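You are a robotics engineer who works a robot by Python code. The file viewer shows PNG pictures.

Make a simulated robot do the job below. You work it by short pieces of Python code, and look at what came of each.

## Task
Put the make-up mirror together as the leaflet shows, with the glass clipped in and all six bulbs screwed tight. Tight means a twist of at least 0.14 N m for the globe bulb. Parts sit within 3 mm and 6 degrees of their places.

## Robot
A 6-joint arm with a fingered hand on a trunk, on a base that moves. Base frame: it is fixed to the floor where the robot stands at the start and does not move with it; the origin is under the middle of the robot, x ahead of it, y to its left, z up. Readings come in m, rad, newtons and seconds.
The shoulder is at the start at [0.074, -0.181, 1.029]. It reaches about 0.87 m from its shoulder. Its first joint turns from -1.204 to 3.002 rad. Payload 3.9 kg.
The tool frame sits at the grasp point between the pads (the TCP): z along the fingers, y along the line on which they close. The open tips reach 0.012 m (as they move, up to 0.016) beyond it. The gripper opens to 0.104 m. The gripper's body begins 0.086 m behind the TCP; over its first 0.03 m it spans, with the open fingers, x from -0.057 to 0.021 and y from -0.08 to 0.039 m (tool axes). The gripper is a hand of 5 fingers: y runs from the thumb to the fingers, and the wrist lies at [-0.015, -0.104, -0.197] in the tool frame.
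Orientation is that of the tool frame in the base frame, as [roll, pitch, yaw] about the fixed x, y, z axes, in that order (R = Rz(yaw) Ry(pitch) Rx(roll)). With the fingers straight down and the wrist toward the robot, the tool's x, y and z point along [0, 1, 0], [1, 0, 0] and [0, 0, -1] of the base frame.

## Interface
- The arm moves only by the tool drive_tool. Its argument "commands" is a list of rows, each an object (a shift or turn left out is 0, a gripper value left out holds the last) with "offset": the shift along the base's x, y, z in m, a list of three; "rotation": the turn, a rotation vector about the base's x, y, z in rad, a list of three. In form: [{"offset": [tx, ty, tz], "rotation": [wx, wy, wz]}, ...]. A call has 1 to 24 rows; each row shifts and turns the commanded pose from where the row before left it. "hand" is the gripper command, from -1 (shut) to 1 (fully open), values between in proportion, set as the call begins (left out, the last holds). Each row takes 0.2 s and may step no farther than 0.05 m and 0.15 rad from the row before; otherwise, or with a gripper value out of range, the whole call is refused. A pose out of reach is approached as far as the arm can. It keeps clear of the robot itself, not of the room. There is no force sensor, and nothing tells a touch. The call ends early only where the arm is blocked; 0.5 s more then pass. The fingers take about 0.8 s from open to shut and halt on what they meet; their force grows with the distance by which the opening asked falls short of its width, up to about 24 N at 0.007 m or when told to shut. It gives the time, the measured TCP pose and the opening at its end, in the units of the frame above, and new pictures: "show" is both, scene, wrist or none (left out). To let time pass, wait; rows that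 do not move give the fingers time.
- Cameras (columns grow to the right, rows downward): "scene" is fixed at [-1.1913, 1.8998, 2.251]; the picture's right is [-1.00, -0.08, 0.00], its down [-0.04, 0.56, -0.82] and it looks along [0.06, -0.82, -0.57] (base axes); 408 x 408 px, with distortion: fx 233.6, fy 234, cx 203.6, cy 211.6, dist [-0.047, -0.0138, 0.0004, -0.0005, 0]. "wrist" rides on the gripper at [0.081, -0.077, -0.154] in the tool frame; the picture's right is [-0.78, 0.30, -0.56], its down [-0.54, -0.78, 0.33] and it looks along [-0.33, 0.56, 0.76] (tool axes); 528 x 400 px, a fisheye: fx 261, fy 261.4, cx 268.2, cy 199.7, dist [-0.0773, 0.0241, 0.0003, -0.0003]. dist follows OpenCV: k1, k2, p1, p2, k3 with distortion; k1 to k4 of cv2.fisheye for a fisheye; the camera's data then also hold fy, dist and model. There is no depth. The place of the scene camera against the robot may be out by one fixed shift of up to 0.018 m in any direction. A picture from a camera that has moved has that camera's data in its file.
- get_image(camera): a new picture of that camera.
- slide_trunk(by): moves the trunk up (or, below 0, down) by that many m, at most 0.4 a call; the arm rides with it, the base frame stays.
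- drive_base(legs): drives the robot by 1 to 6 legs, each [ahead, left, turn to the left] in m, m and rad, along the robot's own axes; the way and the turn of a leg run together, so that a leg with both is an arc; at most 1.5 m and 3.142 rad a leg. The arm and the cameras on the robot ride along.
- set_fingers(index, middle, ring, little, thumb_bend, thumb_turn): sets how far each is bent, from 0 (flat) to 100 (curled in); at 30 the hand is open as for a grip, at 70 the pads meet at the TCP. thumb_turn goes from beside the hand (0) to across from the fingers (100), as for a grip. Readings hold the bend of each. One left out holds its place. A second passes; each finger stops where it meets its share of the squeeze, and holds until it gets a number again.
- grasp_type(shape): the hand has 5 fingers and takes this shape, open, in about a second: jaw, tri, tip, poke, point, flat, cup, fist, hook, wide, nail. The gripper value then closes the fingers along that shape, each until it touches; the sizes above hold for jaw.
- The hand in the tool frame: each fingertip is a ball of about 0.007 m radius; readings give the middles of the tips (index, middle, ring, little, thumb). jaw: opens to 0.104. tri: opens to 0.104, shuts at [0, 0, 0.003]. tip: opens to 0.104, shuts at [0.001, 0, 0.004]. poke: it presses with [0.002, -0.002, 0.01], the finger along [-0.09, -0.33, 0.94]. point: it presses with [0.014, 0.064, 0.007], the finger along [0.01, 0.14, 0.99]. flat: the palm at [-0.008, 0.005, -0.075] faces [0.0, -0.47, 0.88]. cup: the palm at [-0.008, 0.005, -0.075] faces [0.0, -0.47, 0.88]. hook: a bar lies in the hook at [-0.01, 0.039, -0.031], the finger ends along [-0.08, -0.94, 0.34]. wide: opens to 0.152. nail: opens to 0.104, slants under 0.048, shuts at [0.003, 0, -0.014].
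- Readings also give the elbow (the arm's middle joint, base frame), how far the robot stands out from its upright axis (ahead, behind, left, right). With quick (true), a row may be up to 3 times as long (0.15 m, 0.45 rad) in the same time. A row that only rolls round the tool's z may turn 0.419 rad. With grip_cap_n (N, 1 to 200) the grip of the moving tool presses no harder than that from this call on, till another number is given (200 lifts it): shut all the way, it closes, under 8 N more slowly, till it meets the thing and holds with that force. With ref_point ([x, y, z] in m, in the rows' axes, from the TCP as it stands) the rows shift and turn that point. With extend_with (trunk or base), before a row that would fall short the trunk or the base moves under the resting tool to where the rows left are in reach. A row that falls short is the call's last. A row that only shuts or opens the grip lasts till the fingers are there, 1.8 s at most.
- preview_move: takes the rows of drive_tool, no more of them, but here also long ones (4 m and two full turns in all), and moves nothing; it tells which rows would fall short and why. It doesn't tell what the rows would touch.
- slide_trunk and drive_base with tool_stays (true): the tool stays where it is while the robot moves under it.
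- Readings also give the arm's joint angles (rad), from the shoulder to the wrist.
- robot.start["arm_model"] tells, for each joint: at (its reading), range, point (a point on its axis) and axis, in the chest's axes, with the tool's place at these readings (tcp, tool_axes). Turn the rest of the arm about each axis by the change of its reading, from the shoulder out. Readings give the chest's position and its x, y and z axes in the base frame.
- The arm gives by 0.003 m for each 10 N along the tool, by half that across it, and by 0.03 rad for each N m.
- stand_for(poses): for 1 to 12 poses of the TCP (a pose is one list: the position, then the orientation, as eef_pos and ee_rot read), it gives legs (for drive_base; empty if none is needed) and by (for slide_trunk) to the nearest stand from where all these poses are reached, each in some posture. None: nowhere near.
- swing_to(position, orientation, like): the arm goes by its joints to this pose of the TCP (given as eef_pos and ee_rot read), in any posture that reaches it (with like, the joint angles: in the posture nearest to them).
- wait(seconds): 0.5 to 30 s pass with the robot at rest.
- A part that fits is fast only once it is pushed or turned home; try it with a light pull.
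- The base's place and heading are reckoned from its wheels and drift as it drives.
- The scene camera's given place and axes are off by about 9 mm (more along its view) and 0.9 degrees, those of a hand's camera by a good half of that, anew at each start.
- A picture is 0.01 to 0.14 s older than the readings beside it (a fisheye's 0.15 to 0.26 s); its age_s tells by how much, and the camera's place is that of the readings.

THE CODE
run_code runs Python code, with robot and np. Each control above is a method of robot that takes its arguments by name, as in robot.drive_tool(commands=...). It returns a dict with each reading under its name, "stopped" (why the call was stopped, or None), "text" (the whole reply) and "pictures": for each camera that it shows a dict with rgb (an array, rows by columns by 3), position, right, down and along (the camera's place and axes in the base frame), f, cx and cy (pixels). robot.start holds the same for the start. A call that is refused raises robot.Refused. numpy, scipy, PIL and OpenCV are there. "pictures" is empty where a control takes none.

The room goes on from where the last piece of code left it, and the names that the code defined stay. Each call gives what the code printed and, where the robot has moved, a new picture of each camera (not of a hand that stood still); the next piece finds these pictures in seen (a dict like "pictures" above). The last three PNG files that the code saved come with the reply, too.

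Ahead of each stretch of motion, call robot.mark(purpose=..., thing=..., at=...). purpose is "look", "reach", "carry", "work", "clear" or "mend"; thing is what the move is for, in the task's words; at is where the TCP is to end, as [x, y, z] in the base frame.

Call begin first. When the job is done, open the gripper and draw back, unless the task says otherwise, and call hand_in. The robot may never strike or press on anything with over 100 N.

Request:
begin()

```text
The code runs in /workdir/runs/start0.
time: 0.0
eef_pos: [0.3499, -0.3691, 1.0967]
ee_rot: [-3.14, 0.001, 1.573]
finger_gap: 0.1035
shape: jaw
bend: [30.0, 30.0, 30.0, 30.0, 30.0, 97.0]
fingertips: [[0.0064, 0.0581, 0.0028], [-0.0102, 0.0592, 0.0041], [-0.0284, 0.0591, -0.0003], [-0.0436, 0.0573, -0.0194], [0.0003, -0.0585, 0.0021]]
joint angles: [1.196, 1.77, 0.0, 2.285, 1.915, -1.672, 0.696]
elbow: [0.0395, -0.5058, 1.0937]
trunk travel left (down, up): [-0.149, 0.308]
robot x, y, heading: [-0.0003, 0.0005, -0.001]
stands out: [0.426, 0.284, 0.284, 0.585]
chest position: [0.0367, -0.0047, 1.0381]
chest axes: [[0.9692, 0.0009, -0.2462], [0.0, 1.0, 0.0037], [0.2462, -0.0036, 0.9692]]
at 0 s; pictures: scene, wrist
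```

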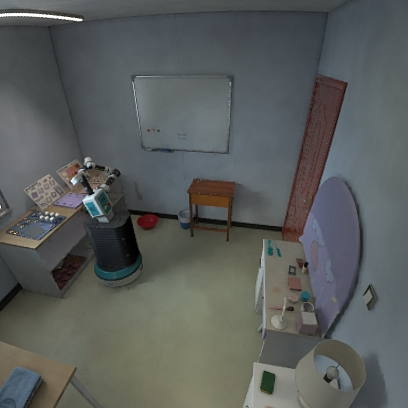

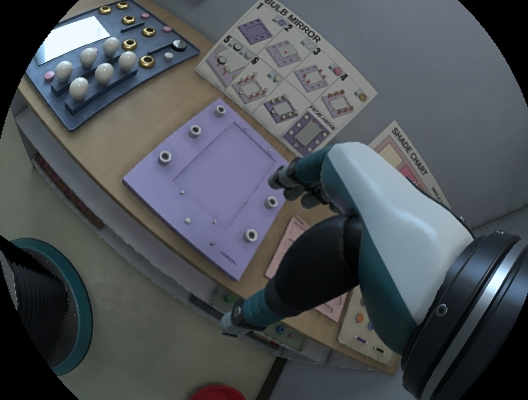

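```python
import numpy as np, cv2, json
from PIL import Image
print(robot.start.keys())
for k,v in robot.start.items():
    if k!='pictures': print(k, v)
for c,p in robot.start['pictures'].items():
    print(c,{k:(v if k!='rgb' else v.shape) for k,v in p.items()})
w=robot.start['pictures']['wrist']['rgb']; s=robot.start['pictures']['scene']['rgb']
Image.fromarray(w).resize((1584,1200),Image.LANCZOS).save('w0.png')
Image.fromarray(s[140:310,0:170]).resize((1190,1190),Image.LANCZOS).save('s0.png')
Image.fromarray(w[0:170,185:385]).resize((1400,1190),Image.LANCZOS).save('l0.png')
```

```text
dict_keys(['stopped', 'text', 'time', 'eef_pos', 'ee_rot', 'finger_gap', 'shape', 'bend', 'fingertips', 'joint angles', 'elbow', 'trunk travel left (down, up)', 'robot x, y, heading', 'stands out', 'chest position', 'chest axes', 'pictures', 'arm_model'])
stopped None
text time: 0.0
eef_pos: [0.3499, -0.3691, 1.0967]
ee_rot: [-3.14, 0.001, 1.573]
finger_gap: 0.1035
shape: jaw
bend: [30.0, 30.0, 30.0, 30.0, 30.0, 97.0]
fingertips: [[0.0064, 0.0581, 0.0028], [-0.0102, 0.0592, 0.0041], [-0.0284, 0.0591, -0.0003], [-0.0436, 0.0573, -0.0194], [0.0003, -0.0585, 0.0021]]
joint angles: [1.196, 1.77, 0.0, 2.285, 1.915, -1.672, 0.696]
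elbow: [0.0395, -0.5058, 1.0937]
trunk travel left (down, up): [-0.149, 0.308]
robot x, y, heading: [-0.0003, 0.0005, -0.001]
stands out: [0.426, 0.284, 0.284, 0.585]
chest position: [0.0367, -0.0047, 1.0381]
chest axes: [[0.9692, 0.0009, -0.2462], [0.0, 1.0, 0.0037], [0.2462, -0.0036, 0.9692]]
time 0.0
eef_pos [0.3499, -0.3691, 1.0967]
ee_rot [-3.14, 0.001, 1.573]
finger_gap 0.1035
shape jaw
bend [30.0, 30.0, 30.0, 30.0, 30.0, 97.0]
fingertips [[0.0064, 0.0581, 0.0028], [-0.0102, 0.0592, 0.0041], [-0.0284, 0.0591, -0.0003], [-0.0436, 0.0573, -0.0194], [0.0003, -0.0585, 0.0021]]
joint angles [1.196, 1.77, 0.0, 2.285, 1.915, -1.672, 0.696]
elbow [0.0395, -0.5058, 1.0937]
trunk travel left (down, up) [-0.149, 0.308]
robot x, y, heading [-0.0003, 0.0005, -0.001]
stands out [0.426, 0.284, 0.284, 0.585]
chest position [0.0367, -0.0047, 1.0381]
chest axes [[0.9692, 0.0009, -0.2462], [0.0, 1.0, 0.0037], [0.2462, -0.0036, 0.9692]]
arm_model {'at': [1.19485, 1.76994, 0.0, 2.28464, 1.9148, -1.67185, 0.69691], 'range': [[-1.15192, 2.96706], [-0.40143, 2.56563], [0.0, 0.0], [0.03491, 2.51327], [-2.86234, 2.86234], [-2.00713, 2.00713], [-3.00197, 3.00197]], 'point': [[0.0385, -0.1077, 0.0012], [0.0384, -0.1774, 0.0015], [0.02, -0.2747, 0.009], [-0.0119, -0.5016, 0.0544], [0.0297, -0.4612, 0.1377], [0.1365, -0.3756, 0.3037], [0.1794, -0.3759, 0.2693]], 'axis': [[-0.0009, -1.0, 0.0036], [-0.3661, -0.003, -0.9306], [0.0, 0.0, 0.0], [-0.912, 0.1999, 0.3582], [0.3978, 0.6439, 0.6536], [0.4016, -0.7627, 0.5069], [0.7805, -0.0045, -0.6251]], 'slides': [False, False, False, False, False, False, False], 'tcp': [0.2864, -0.3618, 0.1383], 'tool_axes': [[-0.0005, 1.0, -0.0078], [0.969, 0.0024, 0.2471], [0.2471, -0.0074, -0.969]]}
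scene {'position': array([-1.1913,  1.8998,  2.251 ]), 'right': array([-0.997 , -0.0776,  0.    ]), 'down': array([-0.0439,  0.5634, -0.825 ]), 'along': array([ 0.0641, -0.8226, -0.5651]), 'f': 233.6, 'cx': 203.6, 'cy': 211.6, 'fy': 234.0, 'dist': array([-0.047 , -0.0138,  0.0004, -0.0005,  0.    ]), 'model': 'radial', 'age_s': 0.046, 'rgb': (408, 408, 3)}
wrist {'position': array([ 0.2724, -0.2881,  1.2518]), 'right': array([ 0.2981, -0.7756,  0.5563]), 'down': array([-0.7752, -0.5368, -0.3331]), 'along': array([ 0.557 , -0.332 , -0.7613]), 'f': 261.0, 'cx': 268.2, 'cy': 199.7, 'fy': 261.4, 'dist': array([-0.0773,  0.0241,  0.0003, -0.0003]), 'model': 'fisheye', 'age_s': 0.229, 'rgb': (400, 528, 3)}
at 0 s; pictures: w0.png, s0.png, l0.png
```

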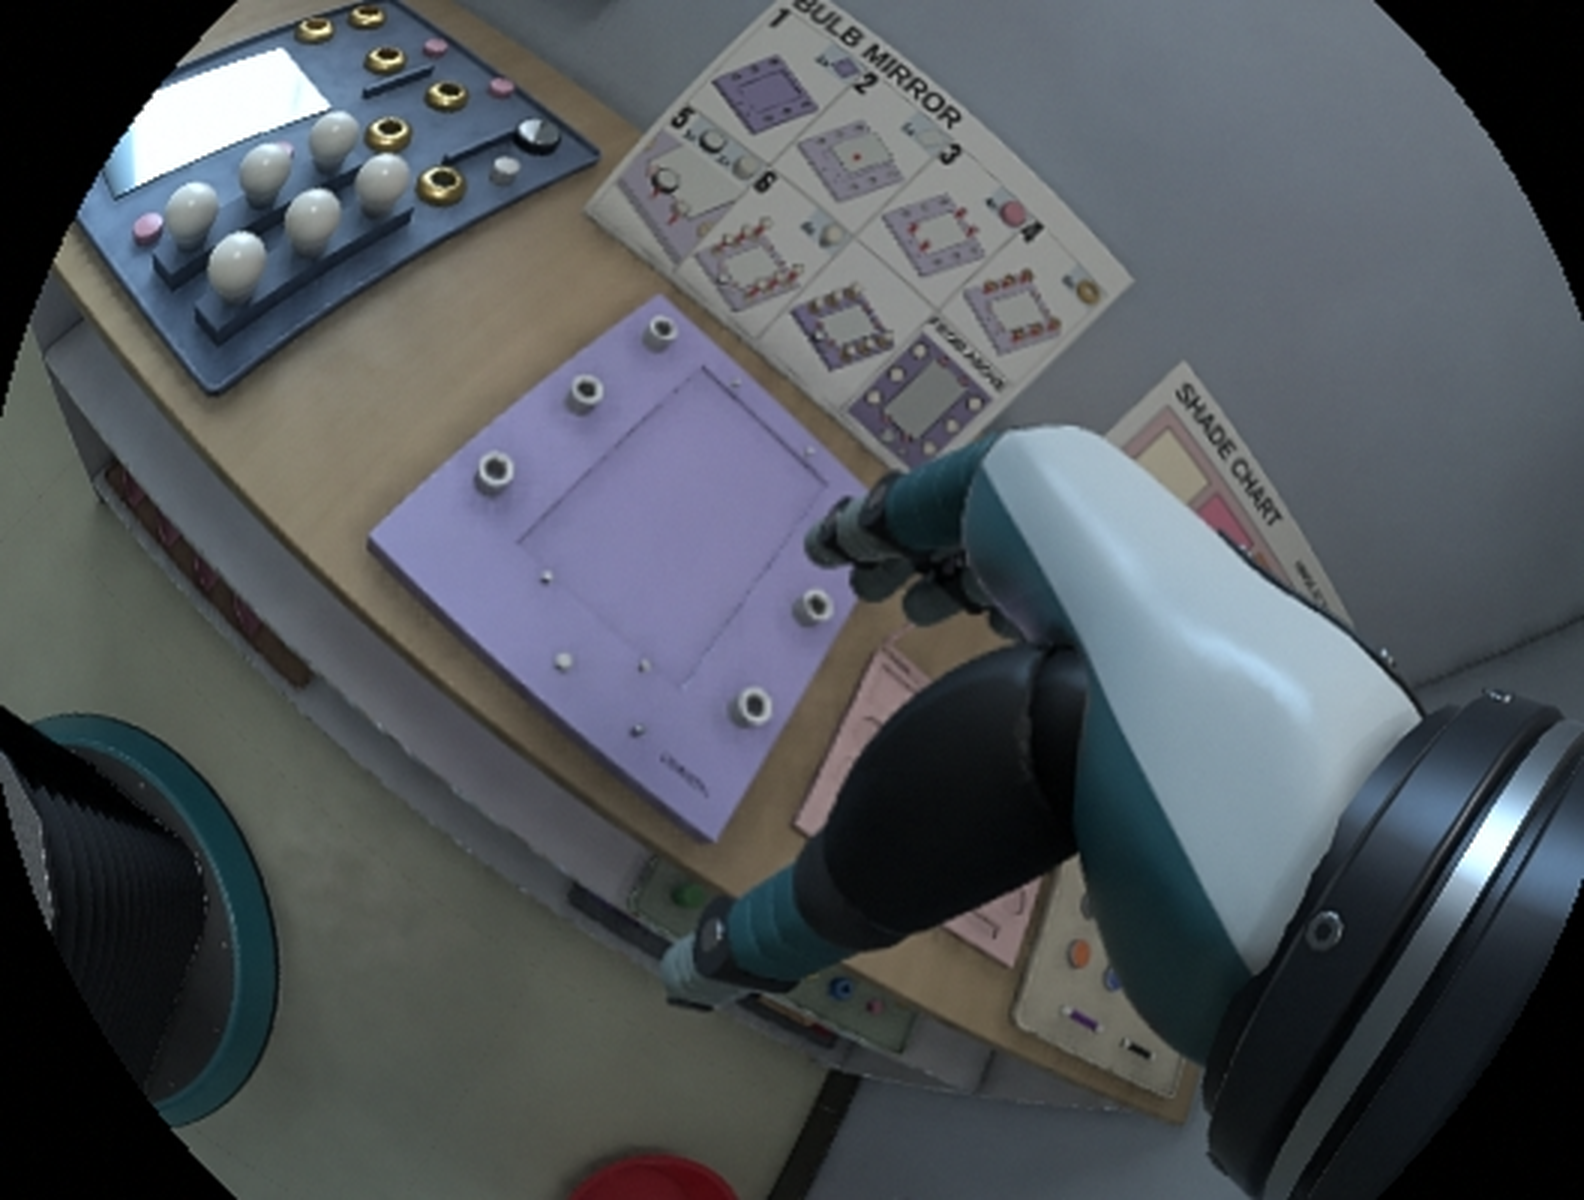

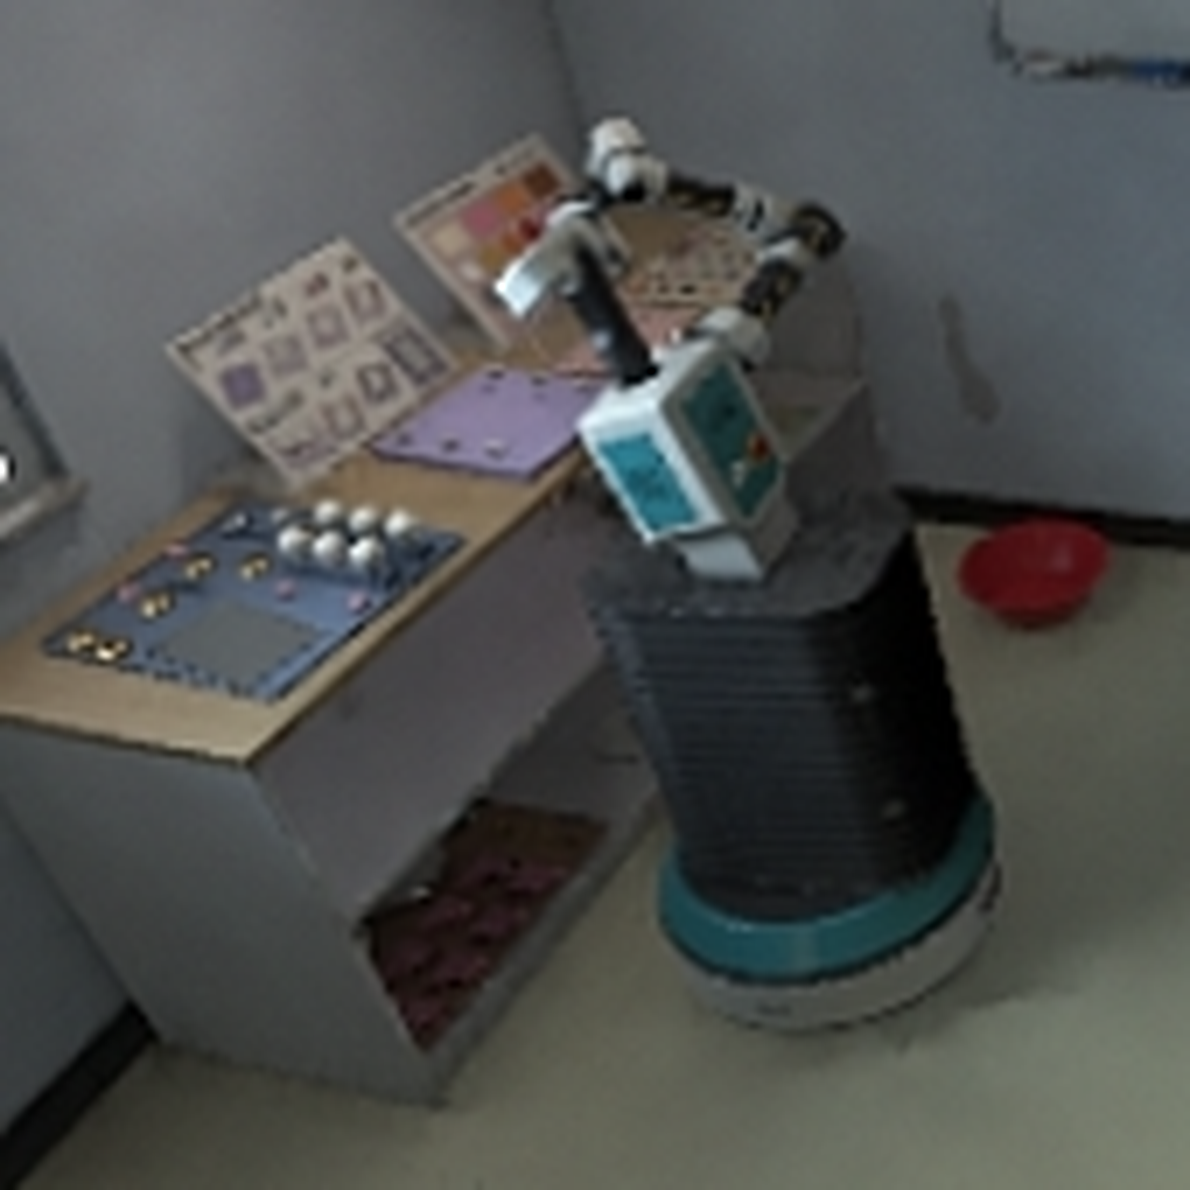

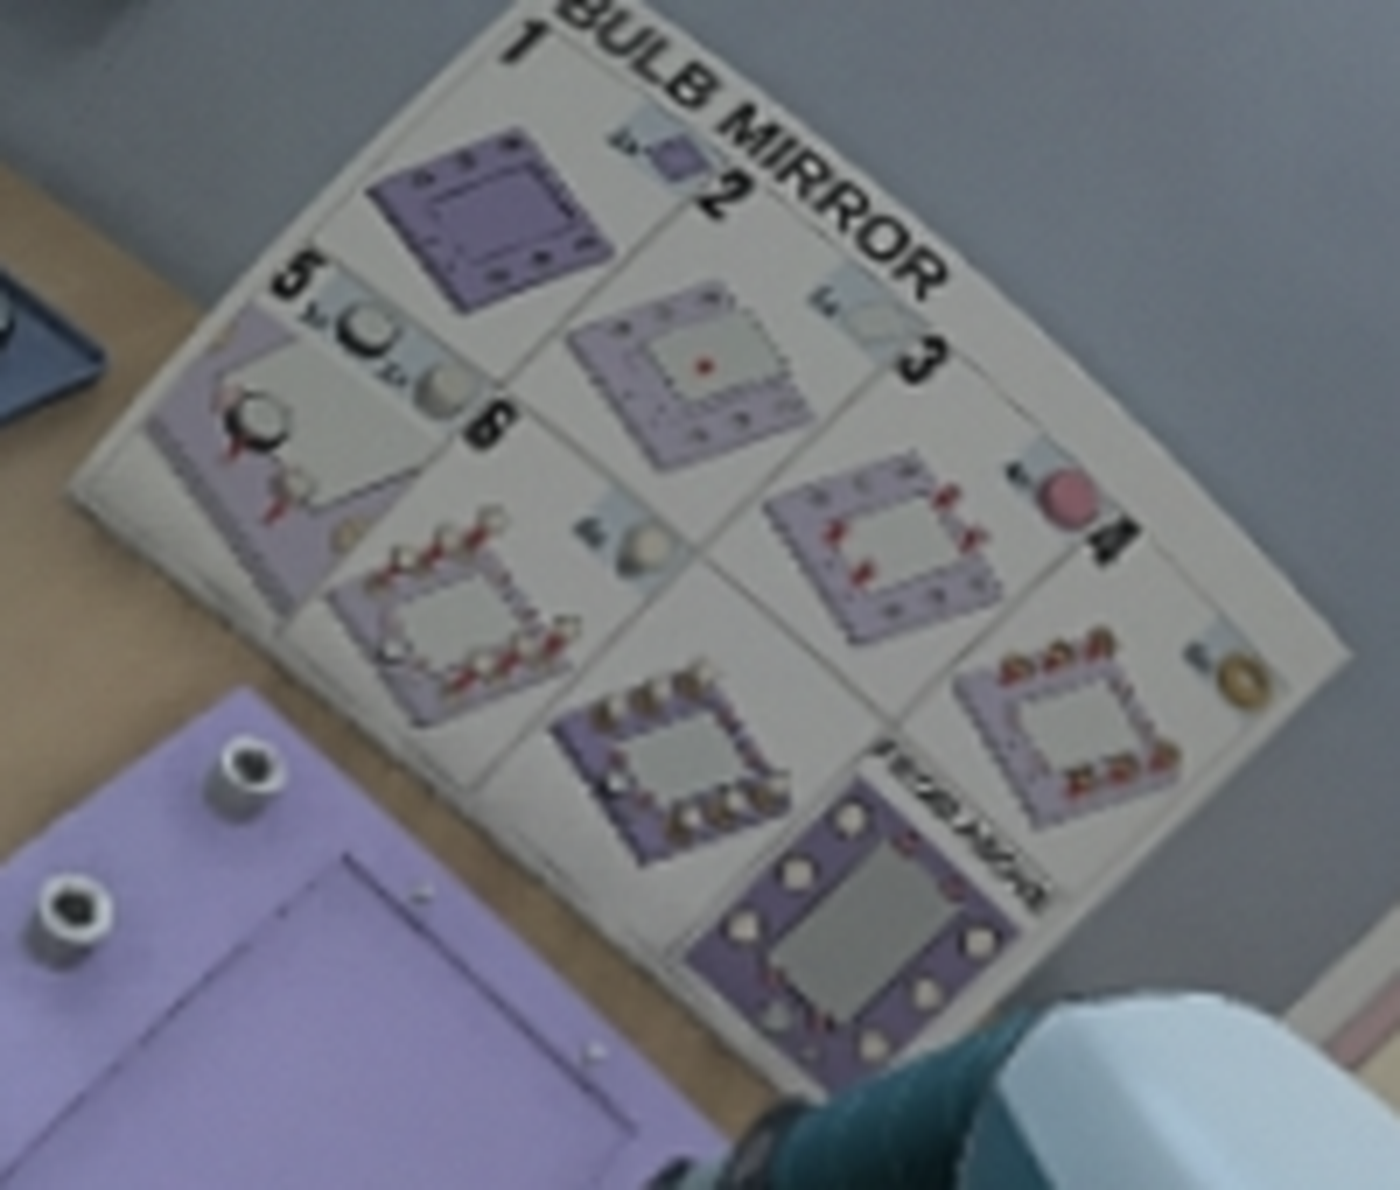

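```python
import time
from scipy.spatial.transform import Rotation as Rot
from scipy.optimize import least_squares
def camR(p): 
    R=np.array([p['right'],p['down'],p['along']],float).T
    U,_,V=np.linalg.svd(R); return U@V
def proj(p,P):
    P=np.atleast_2d(np.asarray(P,float)); X=(P-p['position'])@camR(p)
    d=p['dist']
    if p['model']=='fisheye':
        r=np.hypot(X[:,0],X[:,1]); th=np.arctan2(r,X[:,2])
        td=th*(1+d[0]*th**2+d[1]*th**4+d[2]*th**6+d[3]*th**8)
        s=td/np.maximum(r,1e-12)
        return np.stack([p['f']*X[:,0]*s+p['cx'],p['fy']*X[:,1]*s+p['cy']],1)
    x=X[:,0]/X[:,2]; y=X[:,1]/X[:,2]; r2=x*x+y*y
    k=1+d[0]*r2+d[1]*r2**2+d[4]*r2**3
    xd=x*k+2*d[2]*x*y+d[3]*(r2+2*x*x); yd=y*k+d[2]*(r2+2*y*y)+2*d[3]*x*y
    return np.stack([p['f']*xd+p['cx'],p['fy']*yd+p['cy']],1)
def ray(p,uv):
    uv=np.atleast_2d(np.asarray(uv,float)); d=p['dist']
    x=(uv[:,0]-p['cx'])/p['f']; y=(uv[:,1]-p['cy'])/p['fy']
    if p['model']=='fisheye':
        td=np.hypot(x,y); th=td.copy()
        for _ in range(20):
            f=th*(1+d[0]*th**2+d[1]*th**4+d[2]*th**6+d[3]*th**8)-td
            th-=f/(1+3*d[0]*th**2+5*d[1]*th**4+7*d[2]*th**6+9*d[3]*th**8)
        s=np.sin(th)/np.maximum(td,1e-12); X=np.stack([x*s,y*s,np.cos(th)],1)
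    else:
        K=np.array([[p['f'],0,p['cx']],[0,p['fy'],p['cy']],[0,0,1]])
        n=cv2.undistortPoints(uv.reshape(-1,1,2),K,np.array(d)).reshape(-1,2)
        X=np.c_[n,np.ones(len(n))]; X/=np.linalg.norm(X,axis=1)[:,None]
    return X@camR(p).T
def onz(p,uv,z):
    r=ray(p,uv); t=(z-p['position'][2])/r[:,2]; return p['position']+r*t[:,None]
def tri(obs):
    A=np.zeros((3,3)); b=np.zeros(3)
    for p,uv in obs:
        r=ray(p,uv)[0]; M=np.eye(3)-np.outer(r,r); A+=M; b+=M@p['position']
    X=np.linalg.solve(A,b)
    return X,[np.round(proj(p,X)[0]-uv,1) for p,uv in obs]
def ortho(p,z,x0,x1,y0,y1,res=0.0005,grid=0.05,name=None,gain=1.0):
    # up = +x, right = -y
    xs=np.arange(x1,x0,-res); ys=np.arange(y1,y0,-res)
    Y,X=np.meshgrid(ys,xs); P=np.stack([X.ravel(),Y.ravel(),np.full(X.size,z)],1)
    uv=proj(p,P).astype(np.float32)
    im=cv2.remap(p['rgb'],uv[:,0].reshape(X.shape),uv[:,1].reshape(X.shape),cv2.INTER_CUBIC)
    im=np.clip(im*gain,0,255).astype(np.uint8).copy()
    if grid:
        for gx in np.arange(np.ceil(x0/grid)*grid,x1,grid):
            r=int(round((x1-gx)/res)); cv2.putText(im,'%.3f'%gx,(0,r),0,0.45,(255,255,0),1)
            for gy in np.arange(np.ceil(y0/grid)*grid,y1,grid):
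                c=int(round((y1-gy)/res)); cv2.drawMarker(im,(c,r),(255,0,0),0,7,1)
        for gy in np.arange(np.ceil(y0/grid)*grid,y1,grid):
            c=int(round((y1-gy)/res)); cv2.putText(im,'%.3f'%gy,(c-20,12),0,0.45,(255,255,0),1)
    if name: Image.fromarray(im).save(name)
    return im
W0=robot.start['pictures']['wrist']; S0=robot.start['pictures']['scene']
f3=lambda u,v:np.array([(u+.5)/3-.5,(v+.5)/3-.5]); f7=lambda u,v:np.array([(u+.5)/7-.5,(v+.5)/7-.5+140])
for n,a,b in [('frame near left',(370,537),(530,470)),('frame far left',(660,296),(372,445)),('tray near right',(212,392),(466,540)),('leaflet TR',(1133,277),(340,238)),('leaflet BL',(585,210),(293,488))]:
    print(n,tri([(W0,f3(*a)),(S0,f7(*b))]))
a=robot.get_image(camera='wrist'); print(a.keys()); 
g=a['pictures']['wrist']['rgb']; print(np.abs(g.astype(int)-W0['rgb']).mean())
```

```text
frame near left (array([ 0.45493007, -0.19816364,  0.79929305]), [array([ 0. , -0.2]), array([0., 0.])])
frame far left (array([ 0.7817179 , -0.2572751 ,  0.79641637]), [array([-0.2,  0.3]), array([-0.1, -0. ])])
tray near right (array([ 0.47543964, -0.02625398,  0.7798583 ]), [array([-0.1,  0.5]), array([-0.1, -0. ])])
leaflet TR (array([ 0.96596458, -0.57773225,  1.03321882]), [array([-2.2,  0.7]), array([-0.1, -0.6])])
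leaflet BL (array([ 0.8521006 , -0.14073451,  0.77827332]), [array([ 1. , -1.4]), array([0.4, 0.3])])
dict_keys(['stopped', 'text', 'taken', 'pictures'])
1.1790877525252526
at 0 s; pictures: none, as the robot has not moved
```

```python
def snap(n=8,cam='wrist'):
    acc=0
    for i in range(n):
        p=robot.get_image(camera=cam)['pictures'][cam]; acc=acc+p['rgb'].astype(np.float32)
    p=dict(p); p['rgb']=acc/n; return p
t=time.time(); W0=snap(16); print(time.time()-t, W0['position'])
S0=snap(16,'scene')
ortho(W0,0.797,0.40,0.90,-0.62,-0.12,res=0.0005,name='o1.png',gain=1.2)
ortho(W0,0.78,0.40,0.95,-0.1,0.5,res=0.0005,name='o2.png',gain=1.2)
def planeview(p,O,U,V,w,h,res,name,gain=1.0):
    a,b=np.meshgrid(np.arange(0,w,res),np.arange(0,h,res))
    P=O+a.reshape(-1,1)*U+b.reshape(-1,1)*V
    uv=proj(p,P).astype(np.float32)
    im=cv2.remap(p['rgb'],uv[:,0].reshape(a.shape),uv[:,1].reshape(a.shape),cv2.INTER_LANCZOS4)
    Image.fromarray(np.clip(im*gain,0,255).astype(np.uint8)).save(name)
TR=np.array([0.966,-0.578,1.033]); BL=np.array([0.852,-0.141,0.778])
LU=np.array([0,-1,0.]); LV=np.array([-0.114,0,-0.255]); LV/=np.linalg.norm(LV)
planeview(W0,np.array([0.966,-0.12,1.033])-0.02*LV,LU,LV,0.48,0.32,0.0003,'leaf.png',1.5)
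```

```text
8.085908651351929 [ 0.2724 -0.2881  1.2518]
at 0 s; pictures: o1.png, o2.png, leaf.png
```

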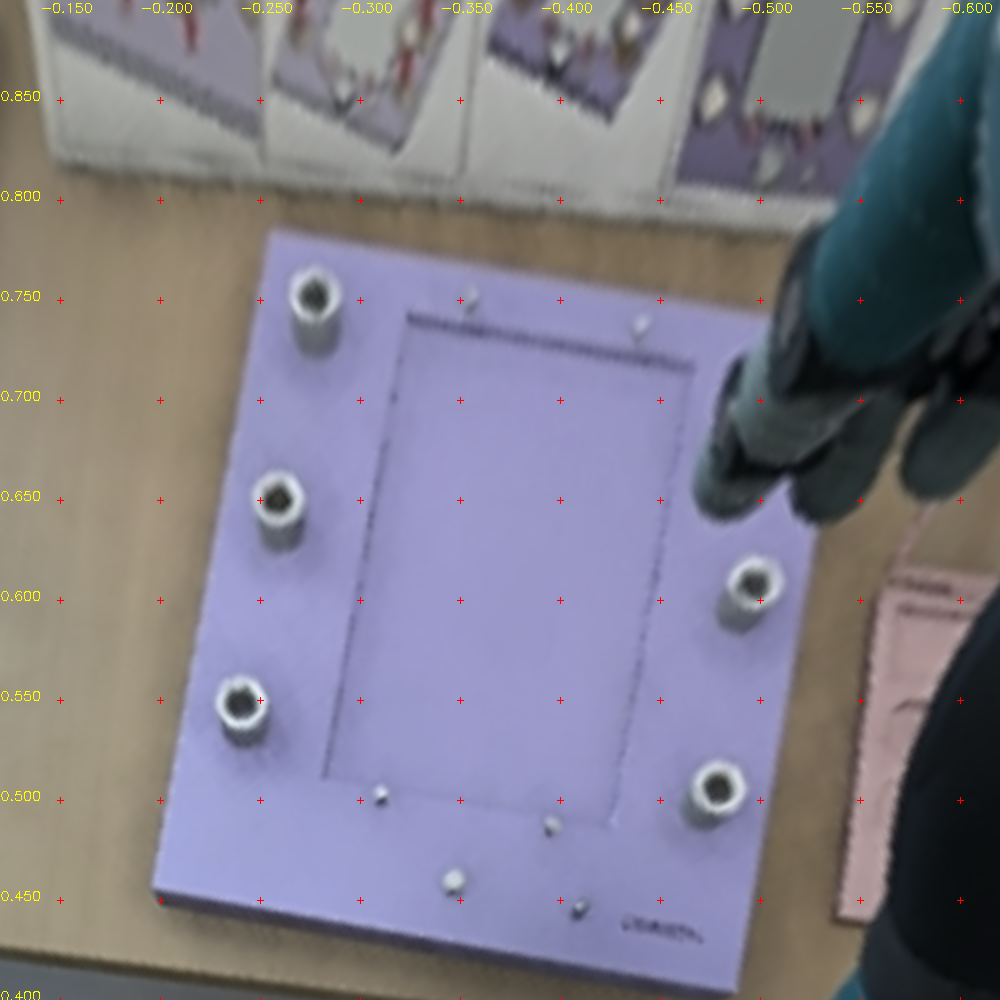

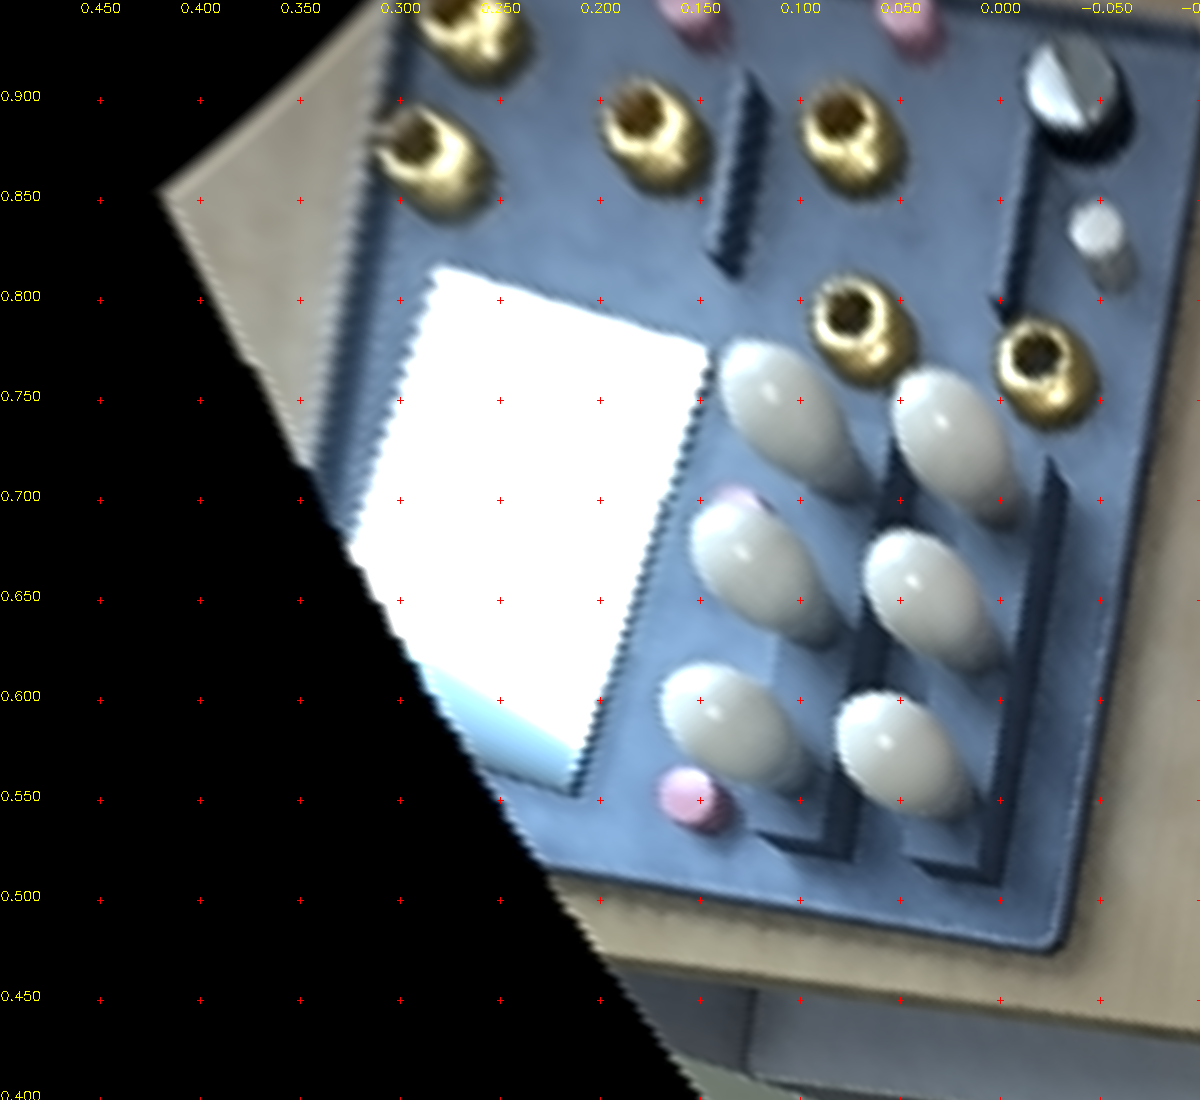

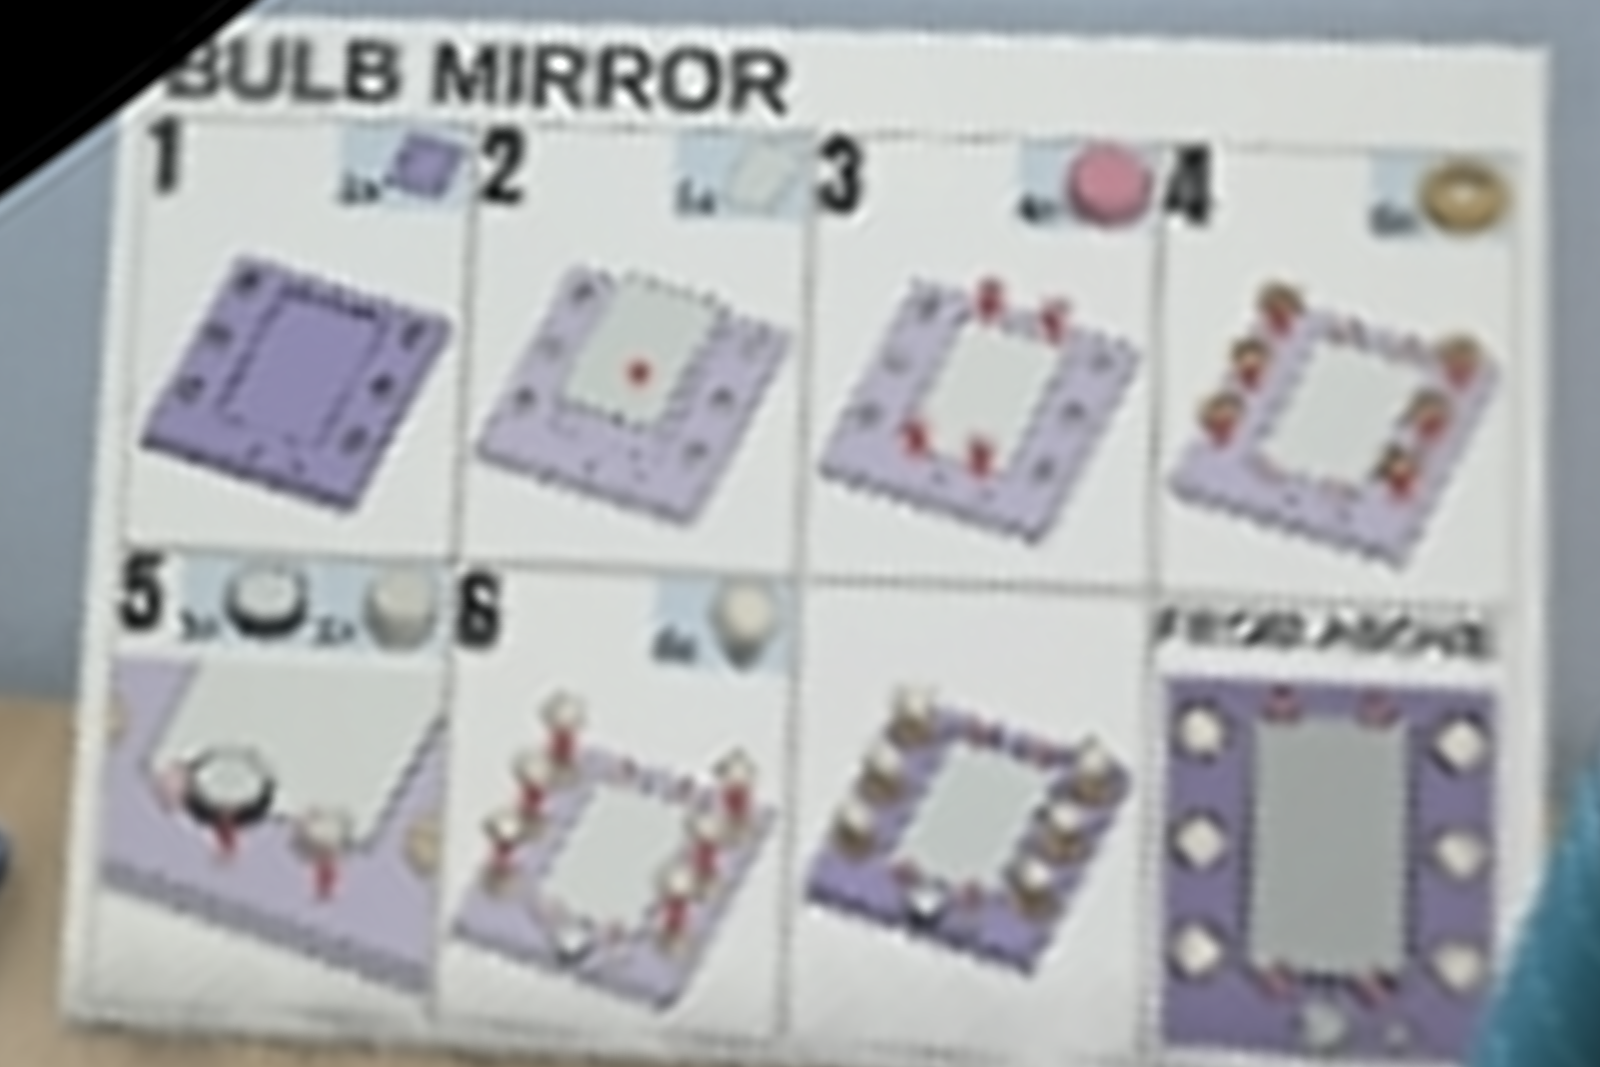

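```python
AM=robot.start['arm_model']; q0=np.array(AM['at']); JP=np.array(AM['point']); JA=np.array(AM['axis']); RG=np.array(AM['range'])
JI=[0,1,3,4,5,6]
for i in JI: JA[i]/=np.linalg.norm(JA[i])
T0R=np.array(AM['tool_axes']).T; U,_,V=np.linalg.svd(T0R); T0R=U@V; T0p=np.array(AM['tcp'])
def rodr(a,t):
    K=np.array([[0,-a[2],a[1]],[a[2],0,-a[0]],[-a[1],a[0],0]]); return np.eye(3)+np.sin(t)*K+(1-np.cos(t))*K@K
def fk(q):
    R=np.eye(3); t=np.zeros(3); pts=[];axs=[]
    for i in JI:
        pts.append(R@JP[i]+t); axs.append(R@JA[i])
        Ri=rodr(JA[i],q[i]-q0[i]); t=R@(JP[i]-Ri@JP[i])+t; R=R@Ri
    return R@T0p+t,R@T0R,np.array(pts),np.array(axs)
def ik(p,R,q,it=60):
    q=q.copy()
    for _ in range(it):
        pp,RR,pts,axs=fk(q); e=np.r_[p-pp,0.3*Rot.from_matrix(R@RR.T).as_rotvec()]
        if np.linalg.norm(e)<1e-4: return q,True
        J=np.r_[np.cross(axs,pp-pts).T,0.3*axs.T]
        dq=np.linalg.solve(J.T@J+1e-4*np.eye(6),J.T@e); dq*=min(1,0.4/np.abs(dq).max())
        q[JI]+=dq; q=np.clip(q,RG[:,0],RG[:,1])
    return q,False
CH_R=np.array(robot.start['chest axes']).T; CH_p=np.array(robot.start['chest position'])
def Rz(a): return rodr(np.array([0,0,1.]),a)
RD=np.array([[0,1,0],[1,0,0],[0,0,-1.]]).T
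def Rdown(yaw): return Rz(yaw)@RD   # yaw = heading of tool y
print(CH_R@T0p+CH_p, T0R.T@JA[6], T0R.T@(JP[5]-T0p), np.linalg.norm(JP[3]-JP[1]), np.linalg.norm(JP[5]-JP[3]))
def yawrange(P,base,dz=0):
    Rc=Rz(base[2])@CH_R; pc=Rz(base[2])@CH_p+np.array([base[0],base[1],dz])
    sh=Rc@JP[1]+pc; y0=np.arctan2(P[1]-sh[1],P[0]-sh[0])
    q,ok=ik(Rc.T@(P-pc),Rc.T@Rdown(y0),q0,150)
    if not ok: return None
    out=[]
    for s in(-1,1):
        qq=q.copy(); y=y0
        while abs(y-y0)<3.5:
            q2,ok=ik(Rc.T@(P-pc),Rc.T@Rdown(y+s*0.1),qq,25)
            if not ok: break
            qq=q2;y+=s*0.1
        out.append(int(np.degrees(y)))
    return out,np.round(q[JI],1),np.round((Rc@fk(q)[2][2]+pc),2)
PTS={'glass':(0.68,0.235,0.79),'clipA':(0.545,0.15,0.79),'clipD':(0.94,0.15,0.79),'col6':(0.93,0.255,0.79),'knob':(0.89,-0.045,0.79),'bulb':(0.55,0.01,0.84),'L1':(0.54,-0.242,0.85),'L3':(0.735,-0.278,0.85),'R1':(0.495,-0.473,0.85),'R3':(0.695,-0.508,0.85),'btn':(0.44,-0.41,0.81)}
for base in [(0.12,0.1,0),(0.12,0.05,0.4),(0.11,0.0,0.8)]:
    print(base)
    for k,P in PTS.items(): print('  ',k,yawrange(np.array(P),base))
print(onz(W0,[f3(60,280),f3(250,500),f3(500,730),f3(800,930),f3(1180,1122)],0.775))
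print(robot.stand_for(poses=[list(P)+[-3.14,0,1.57+(0.4 if P[1]>-0.1 else -0.4)] for P in PTS.values()]))
```

```text
[ 0.34832834 -0.36674012  1.10029002] [-2.47302296e-05  6.01845900e-01  7.98612241e-01] [-0.01501192 -0.10441641 -0.19720412] 0.3323163252083774 0.3163053113686206
(0.12, 0.1, 0)
   glass None
   clipA None
   clipD None
   col6 None
   knob None
   bulb None
   L1 None
   L3 ([-82, 60], array([ 1. ,  0.4,  1.7,  0.2, -1.8,  0.3]), array([ 0.42, -0.2 ,  0.82]))
   R1 None
   R3 ([-103, -6], array([-0.4,  2.2,  1.5,  1.5, -0.6,  1.1]), array([ 0.33, -0.36,  1.16]))
   btn None
(0.12, 0.05, 0.4)
   glass None
   clipA None
   clipD None
   col6 None
   knob ([-87, 84], array([ 1. ,  0.3,  1.4,  0.1, -1.6,  0.2]), array([ 0.52, -0.09,  0.83]))
   bulb None
   L1 None
   L3 None
   R1 None
   R3 None
   btn None
(0.11, 0.0, 0.8)
   glass ([-35, 113], array([ 0.8,  0. ,  2. , -0.1, -1.9,  0.1]), array([0.43, 0.06, 0.76]))
   clipA None
   clipD ([-43, 70], array([ 1.2,  0.4,  1.1,  0.2, -1.4,  0.2]), array([0.57, 0.01, 0.87]))
   col6 ([-12, 55], array([ 1.4,  0.3,  0.8,  0. , -1.3,  0.1]), array([0.56, 0.08, 0.91]))
   knob ([-71, 14], array([ 0.4,  1.2,  1.7,  0.7, -1.4,  0.9]), array([ 0.55, -0.25,  0.91]))
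   bulb None
   L1 None
   L3 None
   R1 None
   R3 None
   btn None
[[ 0.46797353  0.1813798   0.775     ]
 [ 0.43426486 -0.10592808  0.775     ]
 [ 0.40447019 -0.33364449  0.775     ]
 [ 0.37775854 -0.58441649  0.775     ]
 [ 0.29355912 -1.21450179  0.775     ]]
{'stopped': None, 'text': 'legs: None\nby: None', 'legs': None, 'by': None, 'pictures': {}}
at 0 s; pictures: scene, wrist
```

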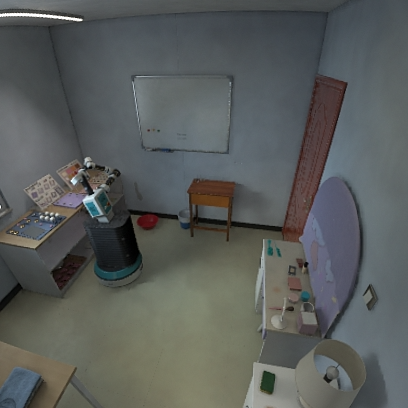

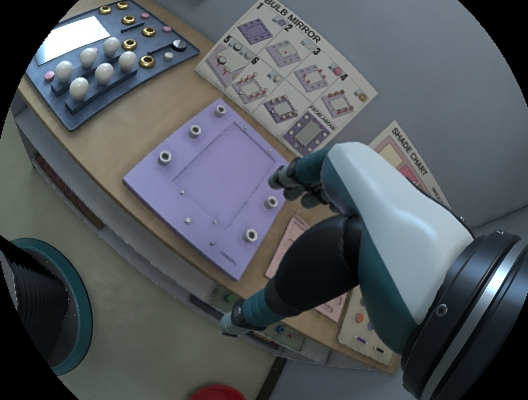

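```python
SH=JP[1].copy(); WR0=JP[5].copy(); WT=T0R.T@(WR0-T0p)
def sp1(a,u,v):
    u=u-a*(a@u); v=v-a*(a@v); return np.arctan2(a@np.cross(u,v),u@v)
def sp2(a1,a2,u,v):
    c=a1@a2; al=(c*(a2@u)-a1@v)/(c*c-1); be=(c*(a1@v)-a2@u)/(c*c-1); n=np.cross(a1,a2)
    g2=(u@u-al*al-be*be-2*al*be*c)/(n@n)
    if g2<0: return []
    return [(sp1(a1,z,v),sp1(a2,u,z)) for z in [al*a1+be*a2+s*np.sqrt(g2)*n for s in(1,-1)]]
_e=np.linspace(RG[3,0],RG[3,1],400); _w=np.array([JP[3]+rodr(JA[3],e-q0[3])@(WR0-JP[3])-SH for e in _e]); _d=np.linalg.norm(_w,axis=1)
print(_d[[0,20,50,100,200,399]])
wrap=lambda a,c=0:(a-c+np.pi)%(2*np.pi)-np.pi+c
def aik(p,R):
    w=p+R@WT-SH; d=np.linalg.norm(w); i0=np.argmax(_d)
    if d>_d[i0] or d<_d[-1]: return []
    e=np.interp(-d,-_d[i0:],_e[i0:]); Re=rodr(JA[3],e-q0[3]); u=JP[3]+Re@(WR0-JP[3])-SH; u*=d/np.linalg.norm(u)
    out=[]
    for t1,t2 in sp2(JA[0],JA[1],u,w):
        a=wrap(q0[0]+t1,0.9); b=wrap(q0[1]+t2,1.1)
        if not(RG[0,0]<a<RG[0,1] and RG[1,0]<b<RG[1,1]): continue
        Rw=(rodr(JA[0],t1)@rodr(JA[1],t2)@Re).T@R@T0R.T
        for t5,t6 in sp2(JA[4],JA[5],JA[6],Rw@JA[6]):
            Rl=(rodr(JA[4],t5)@rodr(JA[5],t6)).T@Rw; t7=sp1(JA[6],JA[5],Rl@JA[5])
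            q=np.array([a,b,0,e,wrap(q0[4]+t5),wrap(q0[5]+t6),wrap(q0[6]+t7)])
            if np.all(q[4:]>RG[4:,0]) and np.all(q[4:]<RG[4:,1]): out.append(q)
    return out
print(aik(T0p,T0R))
def chest(base,dz=0): return Rz(base[2])@CH_R, Rz(base[2])@CH_p+np.array([base[0],base[1],dz])
def sols(P,R,base,dz=0):
    Rc,pc=chest(base,dz); o=[]
    for q in aik(Rc.T@(np.array(P)-pc),Rc.T@R):
        el=Rc@(SH+rodr(JA[0],q[0]-q0[0])@rodr(JA[1],q[1]-q0[1])@(JP[3]-SH))+pc
        o.append((q,el))
    return o
def okyaws(P,base,dz,st=15):
    r=[]
    for y in range(-180,180,st):
        s=[(q,el) for q,el in sols(P,Rdown(np.radians(y)),base,dz) if q[5]<0 and (el[2]>0.90 or el[0]<0.36+0.12*el[1])]
        if s: r.append(y)
    return r
t=time.time()
for base in [(0.13,0.0,0.3),(0.14,0.1,0.3),(0.14,0.1,0.5),(0.15,0.2,0.0)]:
  for dz in (0.1,0.25):
    print(base,dz,{k:(lambda r:(r[0],r[-1]) if r else None)(okyaws(P,base,dz)) for k,P in PTS.items()})
print(time.time()-t)
```

```text
[0.63907917 0.64459454 0.64821007 0.64176829 0.5831633  0.31186899]
[array([ 1.31421872,  1.58059392,  0.        ,  2.28463896,  1.86087483,
       -1.87881023,  0.7527358 ]), array([ 1.31421872,  1.58059392,  0.        ,  2.28463896, -1.28073206,
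        1.87900817, -2.38879215]), array([ 1.19484497,  1.76994776,  0.        ,  2.28463896,  1.91480233,
       -1.67184172,  0.69690697]), array([ 1.19484497,  1.76994776,  0.        ,  2.28463896, -1.22681867,
        1.67203967, -2.4446165 ])]
(0.13, 0.0, 0.3) 0.1 {'glass': (105, 120), 'clipA': None, 'clipD': None, 'col6': None, 'knob': (-75, 75), 'bulb': None, 'L1': (-180, 165), 'L3': (-60, 90), 'R1': None, 'R3': (-165, 75), 'btn': None}
(0.13, 0.0, 0.3) 0.25 {'glass': (45, 120), 'clipA': (60, 120), 'clipD': None, 'col6': None, 'knob': (-45, 45), 'bulb': (15, 105), 'L1': (-180, 165), 'L3': (-75, 105), 'R1': None, 'R3': (-150, 45), 'btn': None}
(0.14, 0.1, 0.3) 0.1 {'glass': (30, 45), 'clipA': None, 'clipD': (-30, 45), 'col6': (0, 30), 'knob': (-90, 75), 'bulb': (90, 120), 'L1': None, 'L3': (-165, 90), 'R1': None, 'R3': (-135, 30), 'btn': None}
(0.14, 0.1, 0.3) 0.25 {'glass': (15, 150), 'clipA': (15, 105), 'clipD': None, 'col6': None, 'knob': (-60, 45), 'bulb': (-75, 120), 'L1': (-180, 165), 'L3': (-105, 105), 'R1': (90, 150), 'R3': (-120, 15), 'btn': None}
(0.14, 0.1, 0.5) 0.1 {'glass': (-60, 15), 'clipA': None, 'clipD': (-45, 60), 'col6': (-30, 60), 'knob': (-60, 90), 'bulb': (-180, 165), 'L1': None, 'L3': (-150, 150), 'R1': None, 'R3': (-135, -135), 'btn': None}
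(0.14, 0.1, 0.5) 0.25 {'glass': (-75, 135), 'clipA': (-15, 135), 'clipD': (-15, 30), 'col6': None, 'knob': (-75, 60), 'bulb': (-45, 150), 'L1': None, 'L3': (-135, 105), 'R1': (90, 150), 'R3': (-120, -105), 'btn': None}
(0.15, 0.2, 0.0) 0.1 {'glass': (60, 60), 'clipA': None, 'clipD': (-15, 15), 'col6': None, 'knob': (-75, 45), 'bulb': (60, 90), 'L1': (-180, 165), 'L3': (-75, 75), 'R1': (-180, 165), 'R3': (-105, -15), 'btn': (105, 150)}
(0.15, 0.2, 0.0) 0.25 {'glass': (30, 135), 'clipA': (15, 90), 'clipD': None, 'col6': None, 'knob': (-30, 15), 'bulb': (-90, 105), 'L1': (-75, 105), 'L3': (-120, 45), 'R1': (-150, 30), 'R3': (-60, -45), 'btn': (-150, 105)}
1.753838062286377
at 0 s; pictures: none, as the robot has not moved
```

```python
def eul(R): return list(Rot.from_matrix(R).as_euler('xyz'))
def pose(P,yaw): return list(map(float,P))+eul(Rdown(np.radians(yaw)))
print(robot.stand_for(poses=[pose((0.68,0.235,0.79),73),pose((0.68,0.235,0.92),73)])['text'])
print(robot.stand_for(poses=[pose((0.68,0.235,0.79),73),pose((0.68,0.235,0.92),73),pose((0.61,-0.375,0.81),80),pose((0.61,-0.375,0.92),80)])['text'])
print(robot.stand_for(poses=[pose((0.68,0.235,0.79),73),pose((0.61,-0.375,0.81),80),pose((0.94,0.15,0.79),20)])['text'])
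res=[]
t=time.time()
for by in (0.0,0.1,0.2,0.3):
  for back in (0,0.08):
    for th in (-0.4,-0.2,0,0.2,0.4,0.6):
      base=(0.135+0.12*by-back,by,th)
      for dz in (0.1,0.2,0.3):
        r={k:len(okyaws(P,base,dz,30)) for k,P in PTS.items()}
        res.append((sum(min(v,2) for v in r.values()),np.round(base,2),dz,r))
res.sort(key=lambda r:-r[0])
for r in res[:12]: print(r)
print(time.time()-t)
```

```text
legs: [[0.075, 0.075, 0.0], [0.0, 0.0, 0.262]]
by: 0.0
legs: [[0.075, 0.075, 0.0], [0.0, 0.0, 0.262]]
by: 0.0
legs: None
by: None
(21, array([0.16, 0.2 , 0.2 ]), 0.2, {'glass': 4, 'clipA': 4, 'clipD': 3, 'col6': 2, 'knob': 4, 'bulb': 2, 'L1': 3, 'L3': 7, 'R1': 1, 'R3': 3, 'btn': 3})
(20, array([0.17, 0.3 , 0.4 ]), 0.3, {'glass': 8, 'clipA': 8, 'clipD': 2, 'col6': 3, 'knob': 3, 'bulb': 7, 'L1': 3, 'L3': 5, 'R1': 3, 'R3': 0, 'btn': 5})
(19, array([0.17, 0.3 , 0.  ]), 0.2, {'glass': 4, 'clipA': 4, 'clipD': 2, 'col6': 1, 'knob': 3, 'bulb': 2, 'L1': 3, 'L3': 6, 'R1': 2, 'R3': 0, 'btn': 2})
(19, array([0.17, 0.3 , 0.6 ]), 0.3, {'glass': 8, 'clipA': 9, 'clipD': 4, 'col6': 4, 'knob': 3, 'bulb': 4, 'L1': 2, 'L3': 2, 'R1': 1, 'R3': 0, 'btn': 3})
(18, array([0.14, 0.  , 0.4 ]), 0.3, {'glass': 4, 'clipA': 3, 'clipD': 0, 'col6': 0, 'knob': 3, 'bulb': 6, 'L1': 5, 'L3': 8, 'R1': 2, 'R3': 5, 'btn': 4})
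(18, array([0.15, 0.1 , 0.2 ]), 0.3, {'glass': 4, 'clipA': 4, 'clipD': 0, 'col6': 0, 'knob': 2, 'bulb': 8, 'L1': 5, 'L3': 7, 'R1': 6, 'R3': 4, 'btn': 6})
(18, array([0.16, 0.2 , 0.  ]), 0.2, {'glass': 2, 'clipA': 2, 'clipD': 0, 'col6': 0, 'knob': 4, 'bulb': 3, 'L1': 2, 'L3': 6, 'R1': 3, 'R3': 3, 'btn': 3})
(18, array([0.16, 0.2 , 0.6 ]), 0.3, {'glass': 8, 'clipA': 8, 'clipD': 3, 'col6': 3, 'knob': 4, 'bulb': 6, 'L1': 0, 'L3': 3, 'R1': 2, 'R3': 0, 'btn': 3})
(18, array([0.17, 0.3 , 0.2 ]), 0.2, {'glass': 7, 'clipA': 5, 'clipD': 3, 'col6': 3, 'knob': 5, 'bulb': 3, 'L1': 2, 'L3': 6, 'R1': 1, 'R3': 0, 'btn': 1})
(17, array([0.15, 0.1 , 0.4 ]), 0.3, {'glass': 9, 'clipA': 5, 'clipD': 0, 'col6': 0, 'knob': 4, 'bulb': 7, 'L1': 6, 'L3': 7, 'R1': 1, 'R3': 5, 'btn': 5})
(17, array([0.16, 0.2 , 0.4 ]), 0.3, {'glass': 8, 'clipA': 8, 'clipD': 1, 'col6': 0, 'knob': 4, 'bulb': 7, 'L1': 4, 'L3': 6, 'R1': 2, 'R3': 0, 'btn': 2})
(16, array([0.14, 0.  , 0.2 ]), 0.3, {'glass': 2, 'clipA': 2, 'clipD': 0, 'col6': 0, 'knob': 0, 'bulb': 3, 'L1': 7, 'L3': 7, 'R1': 5, 'R3': 6, 'btn': 8})
14.182372331619263
at 0 s; pictures: scene, wrist
```

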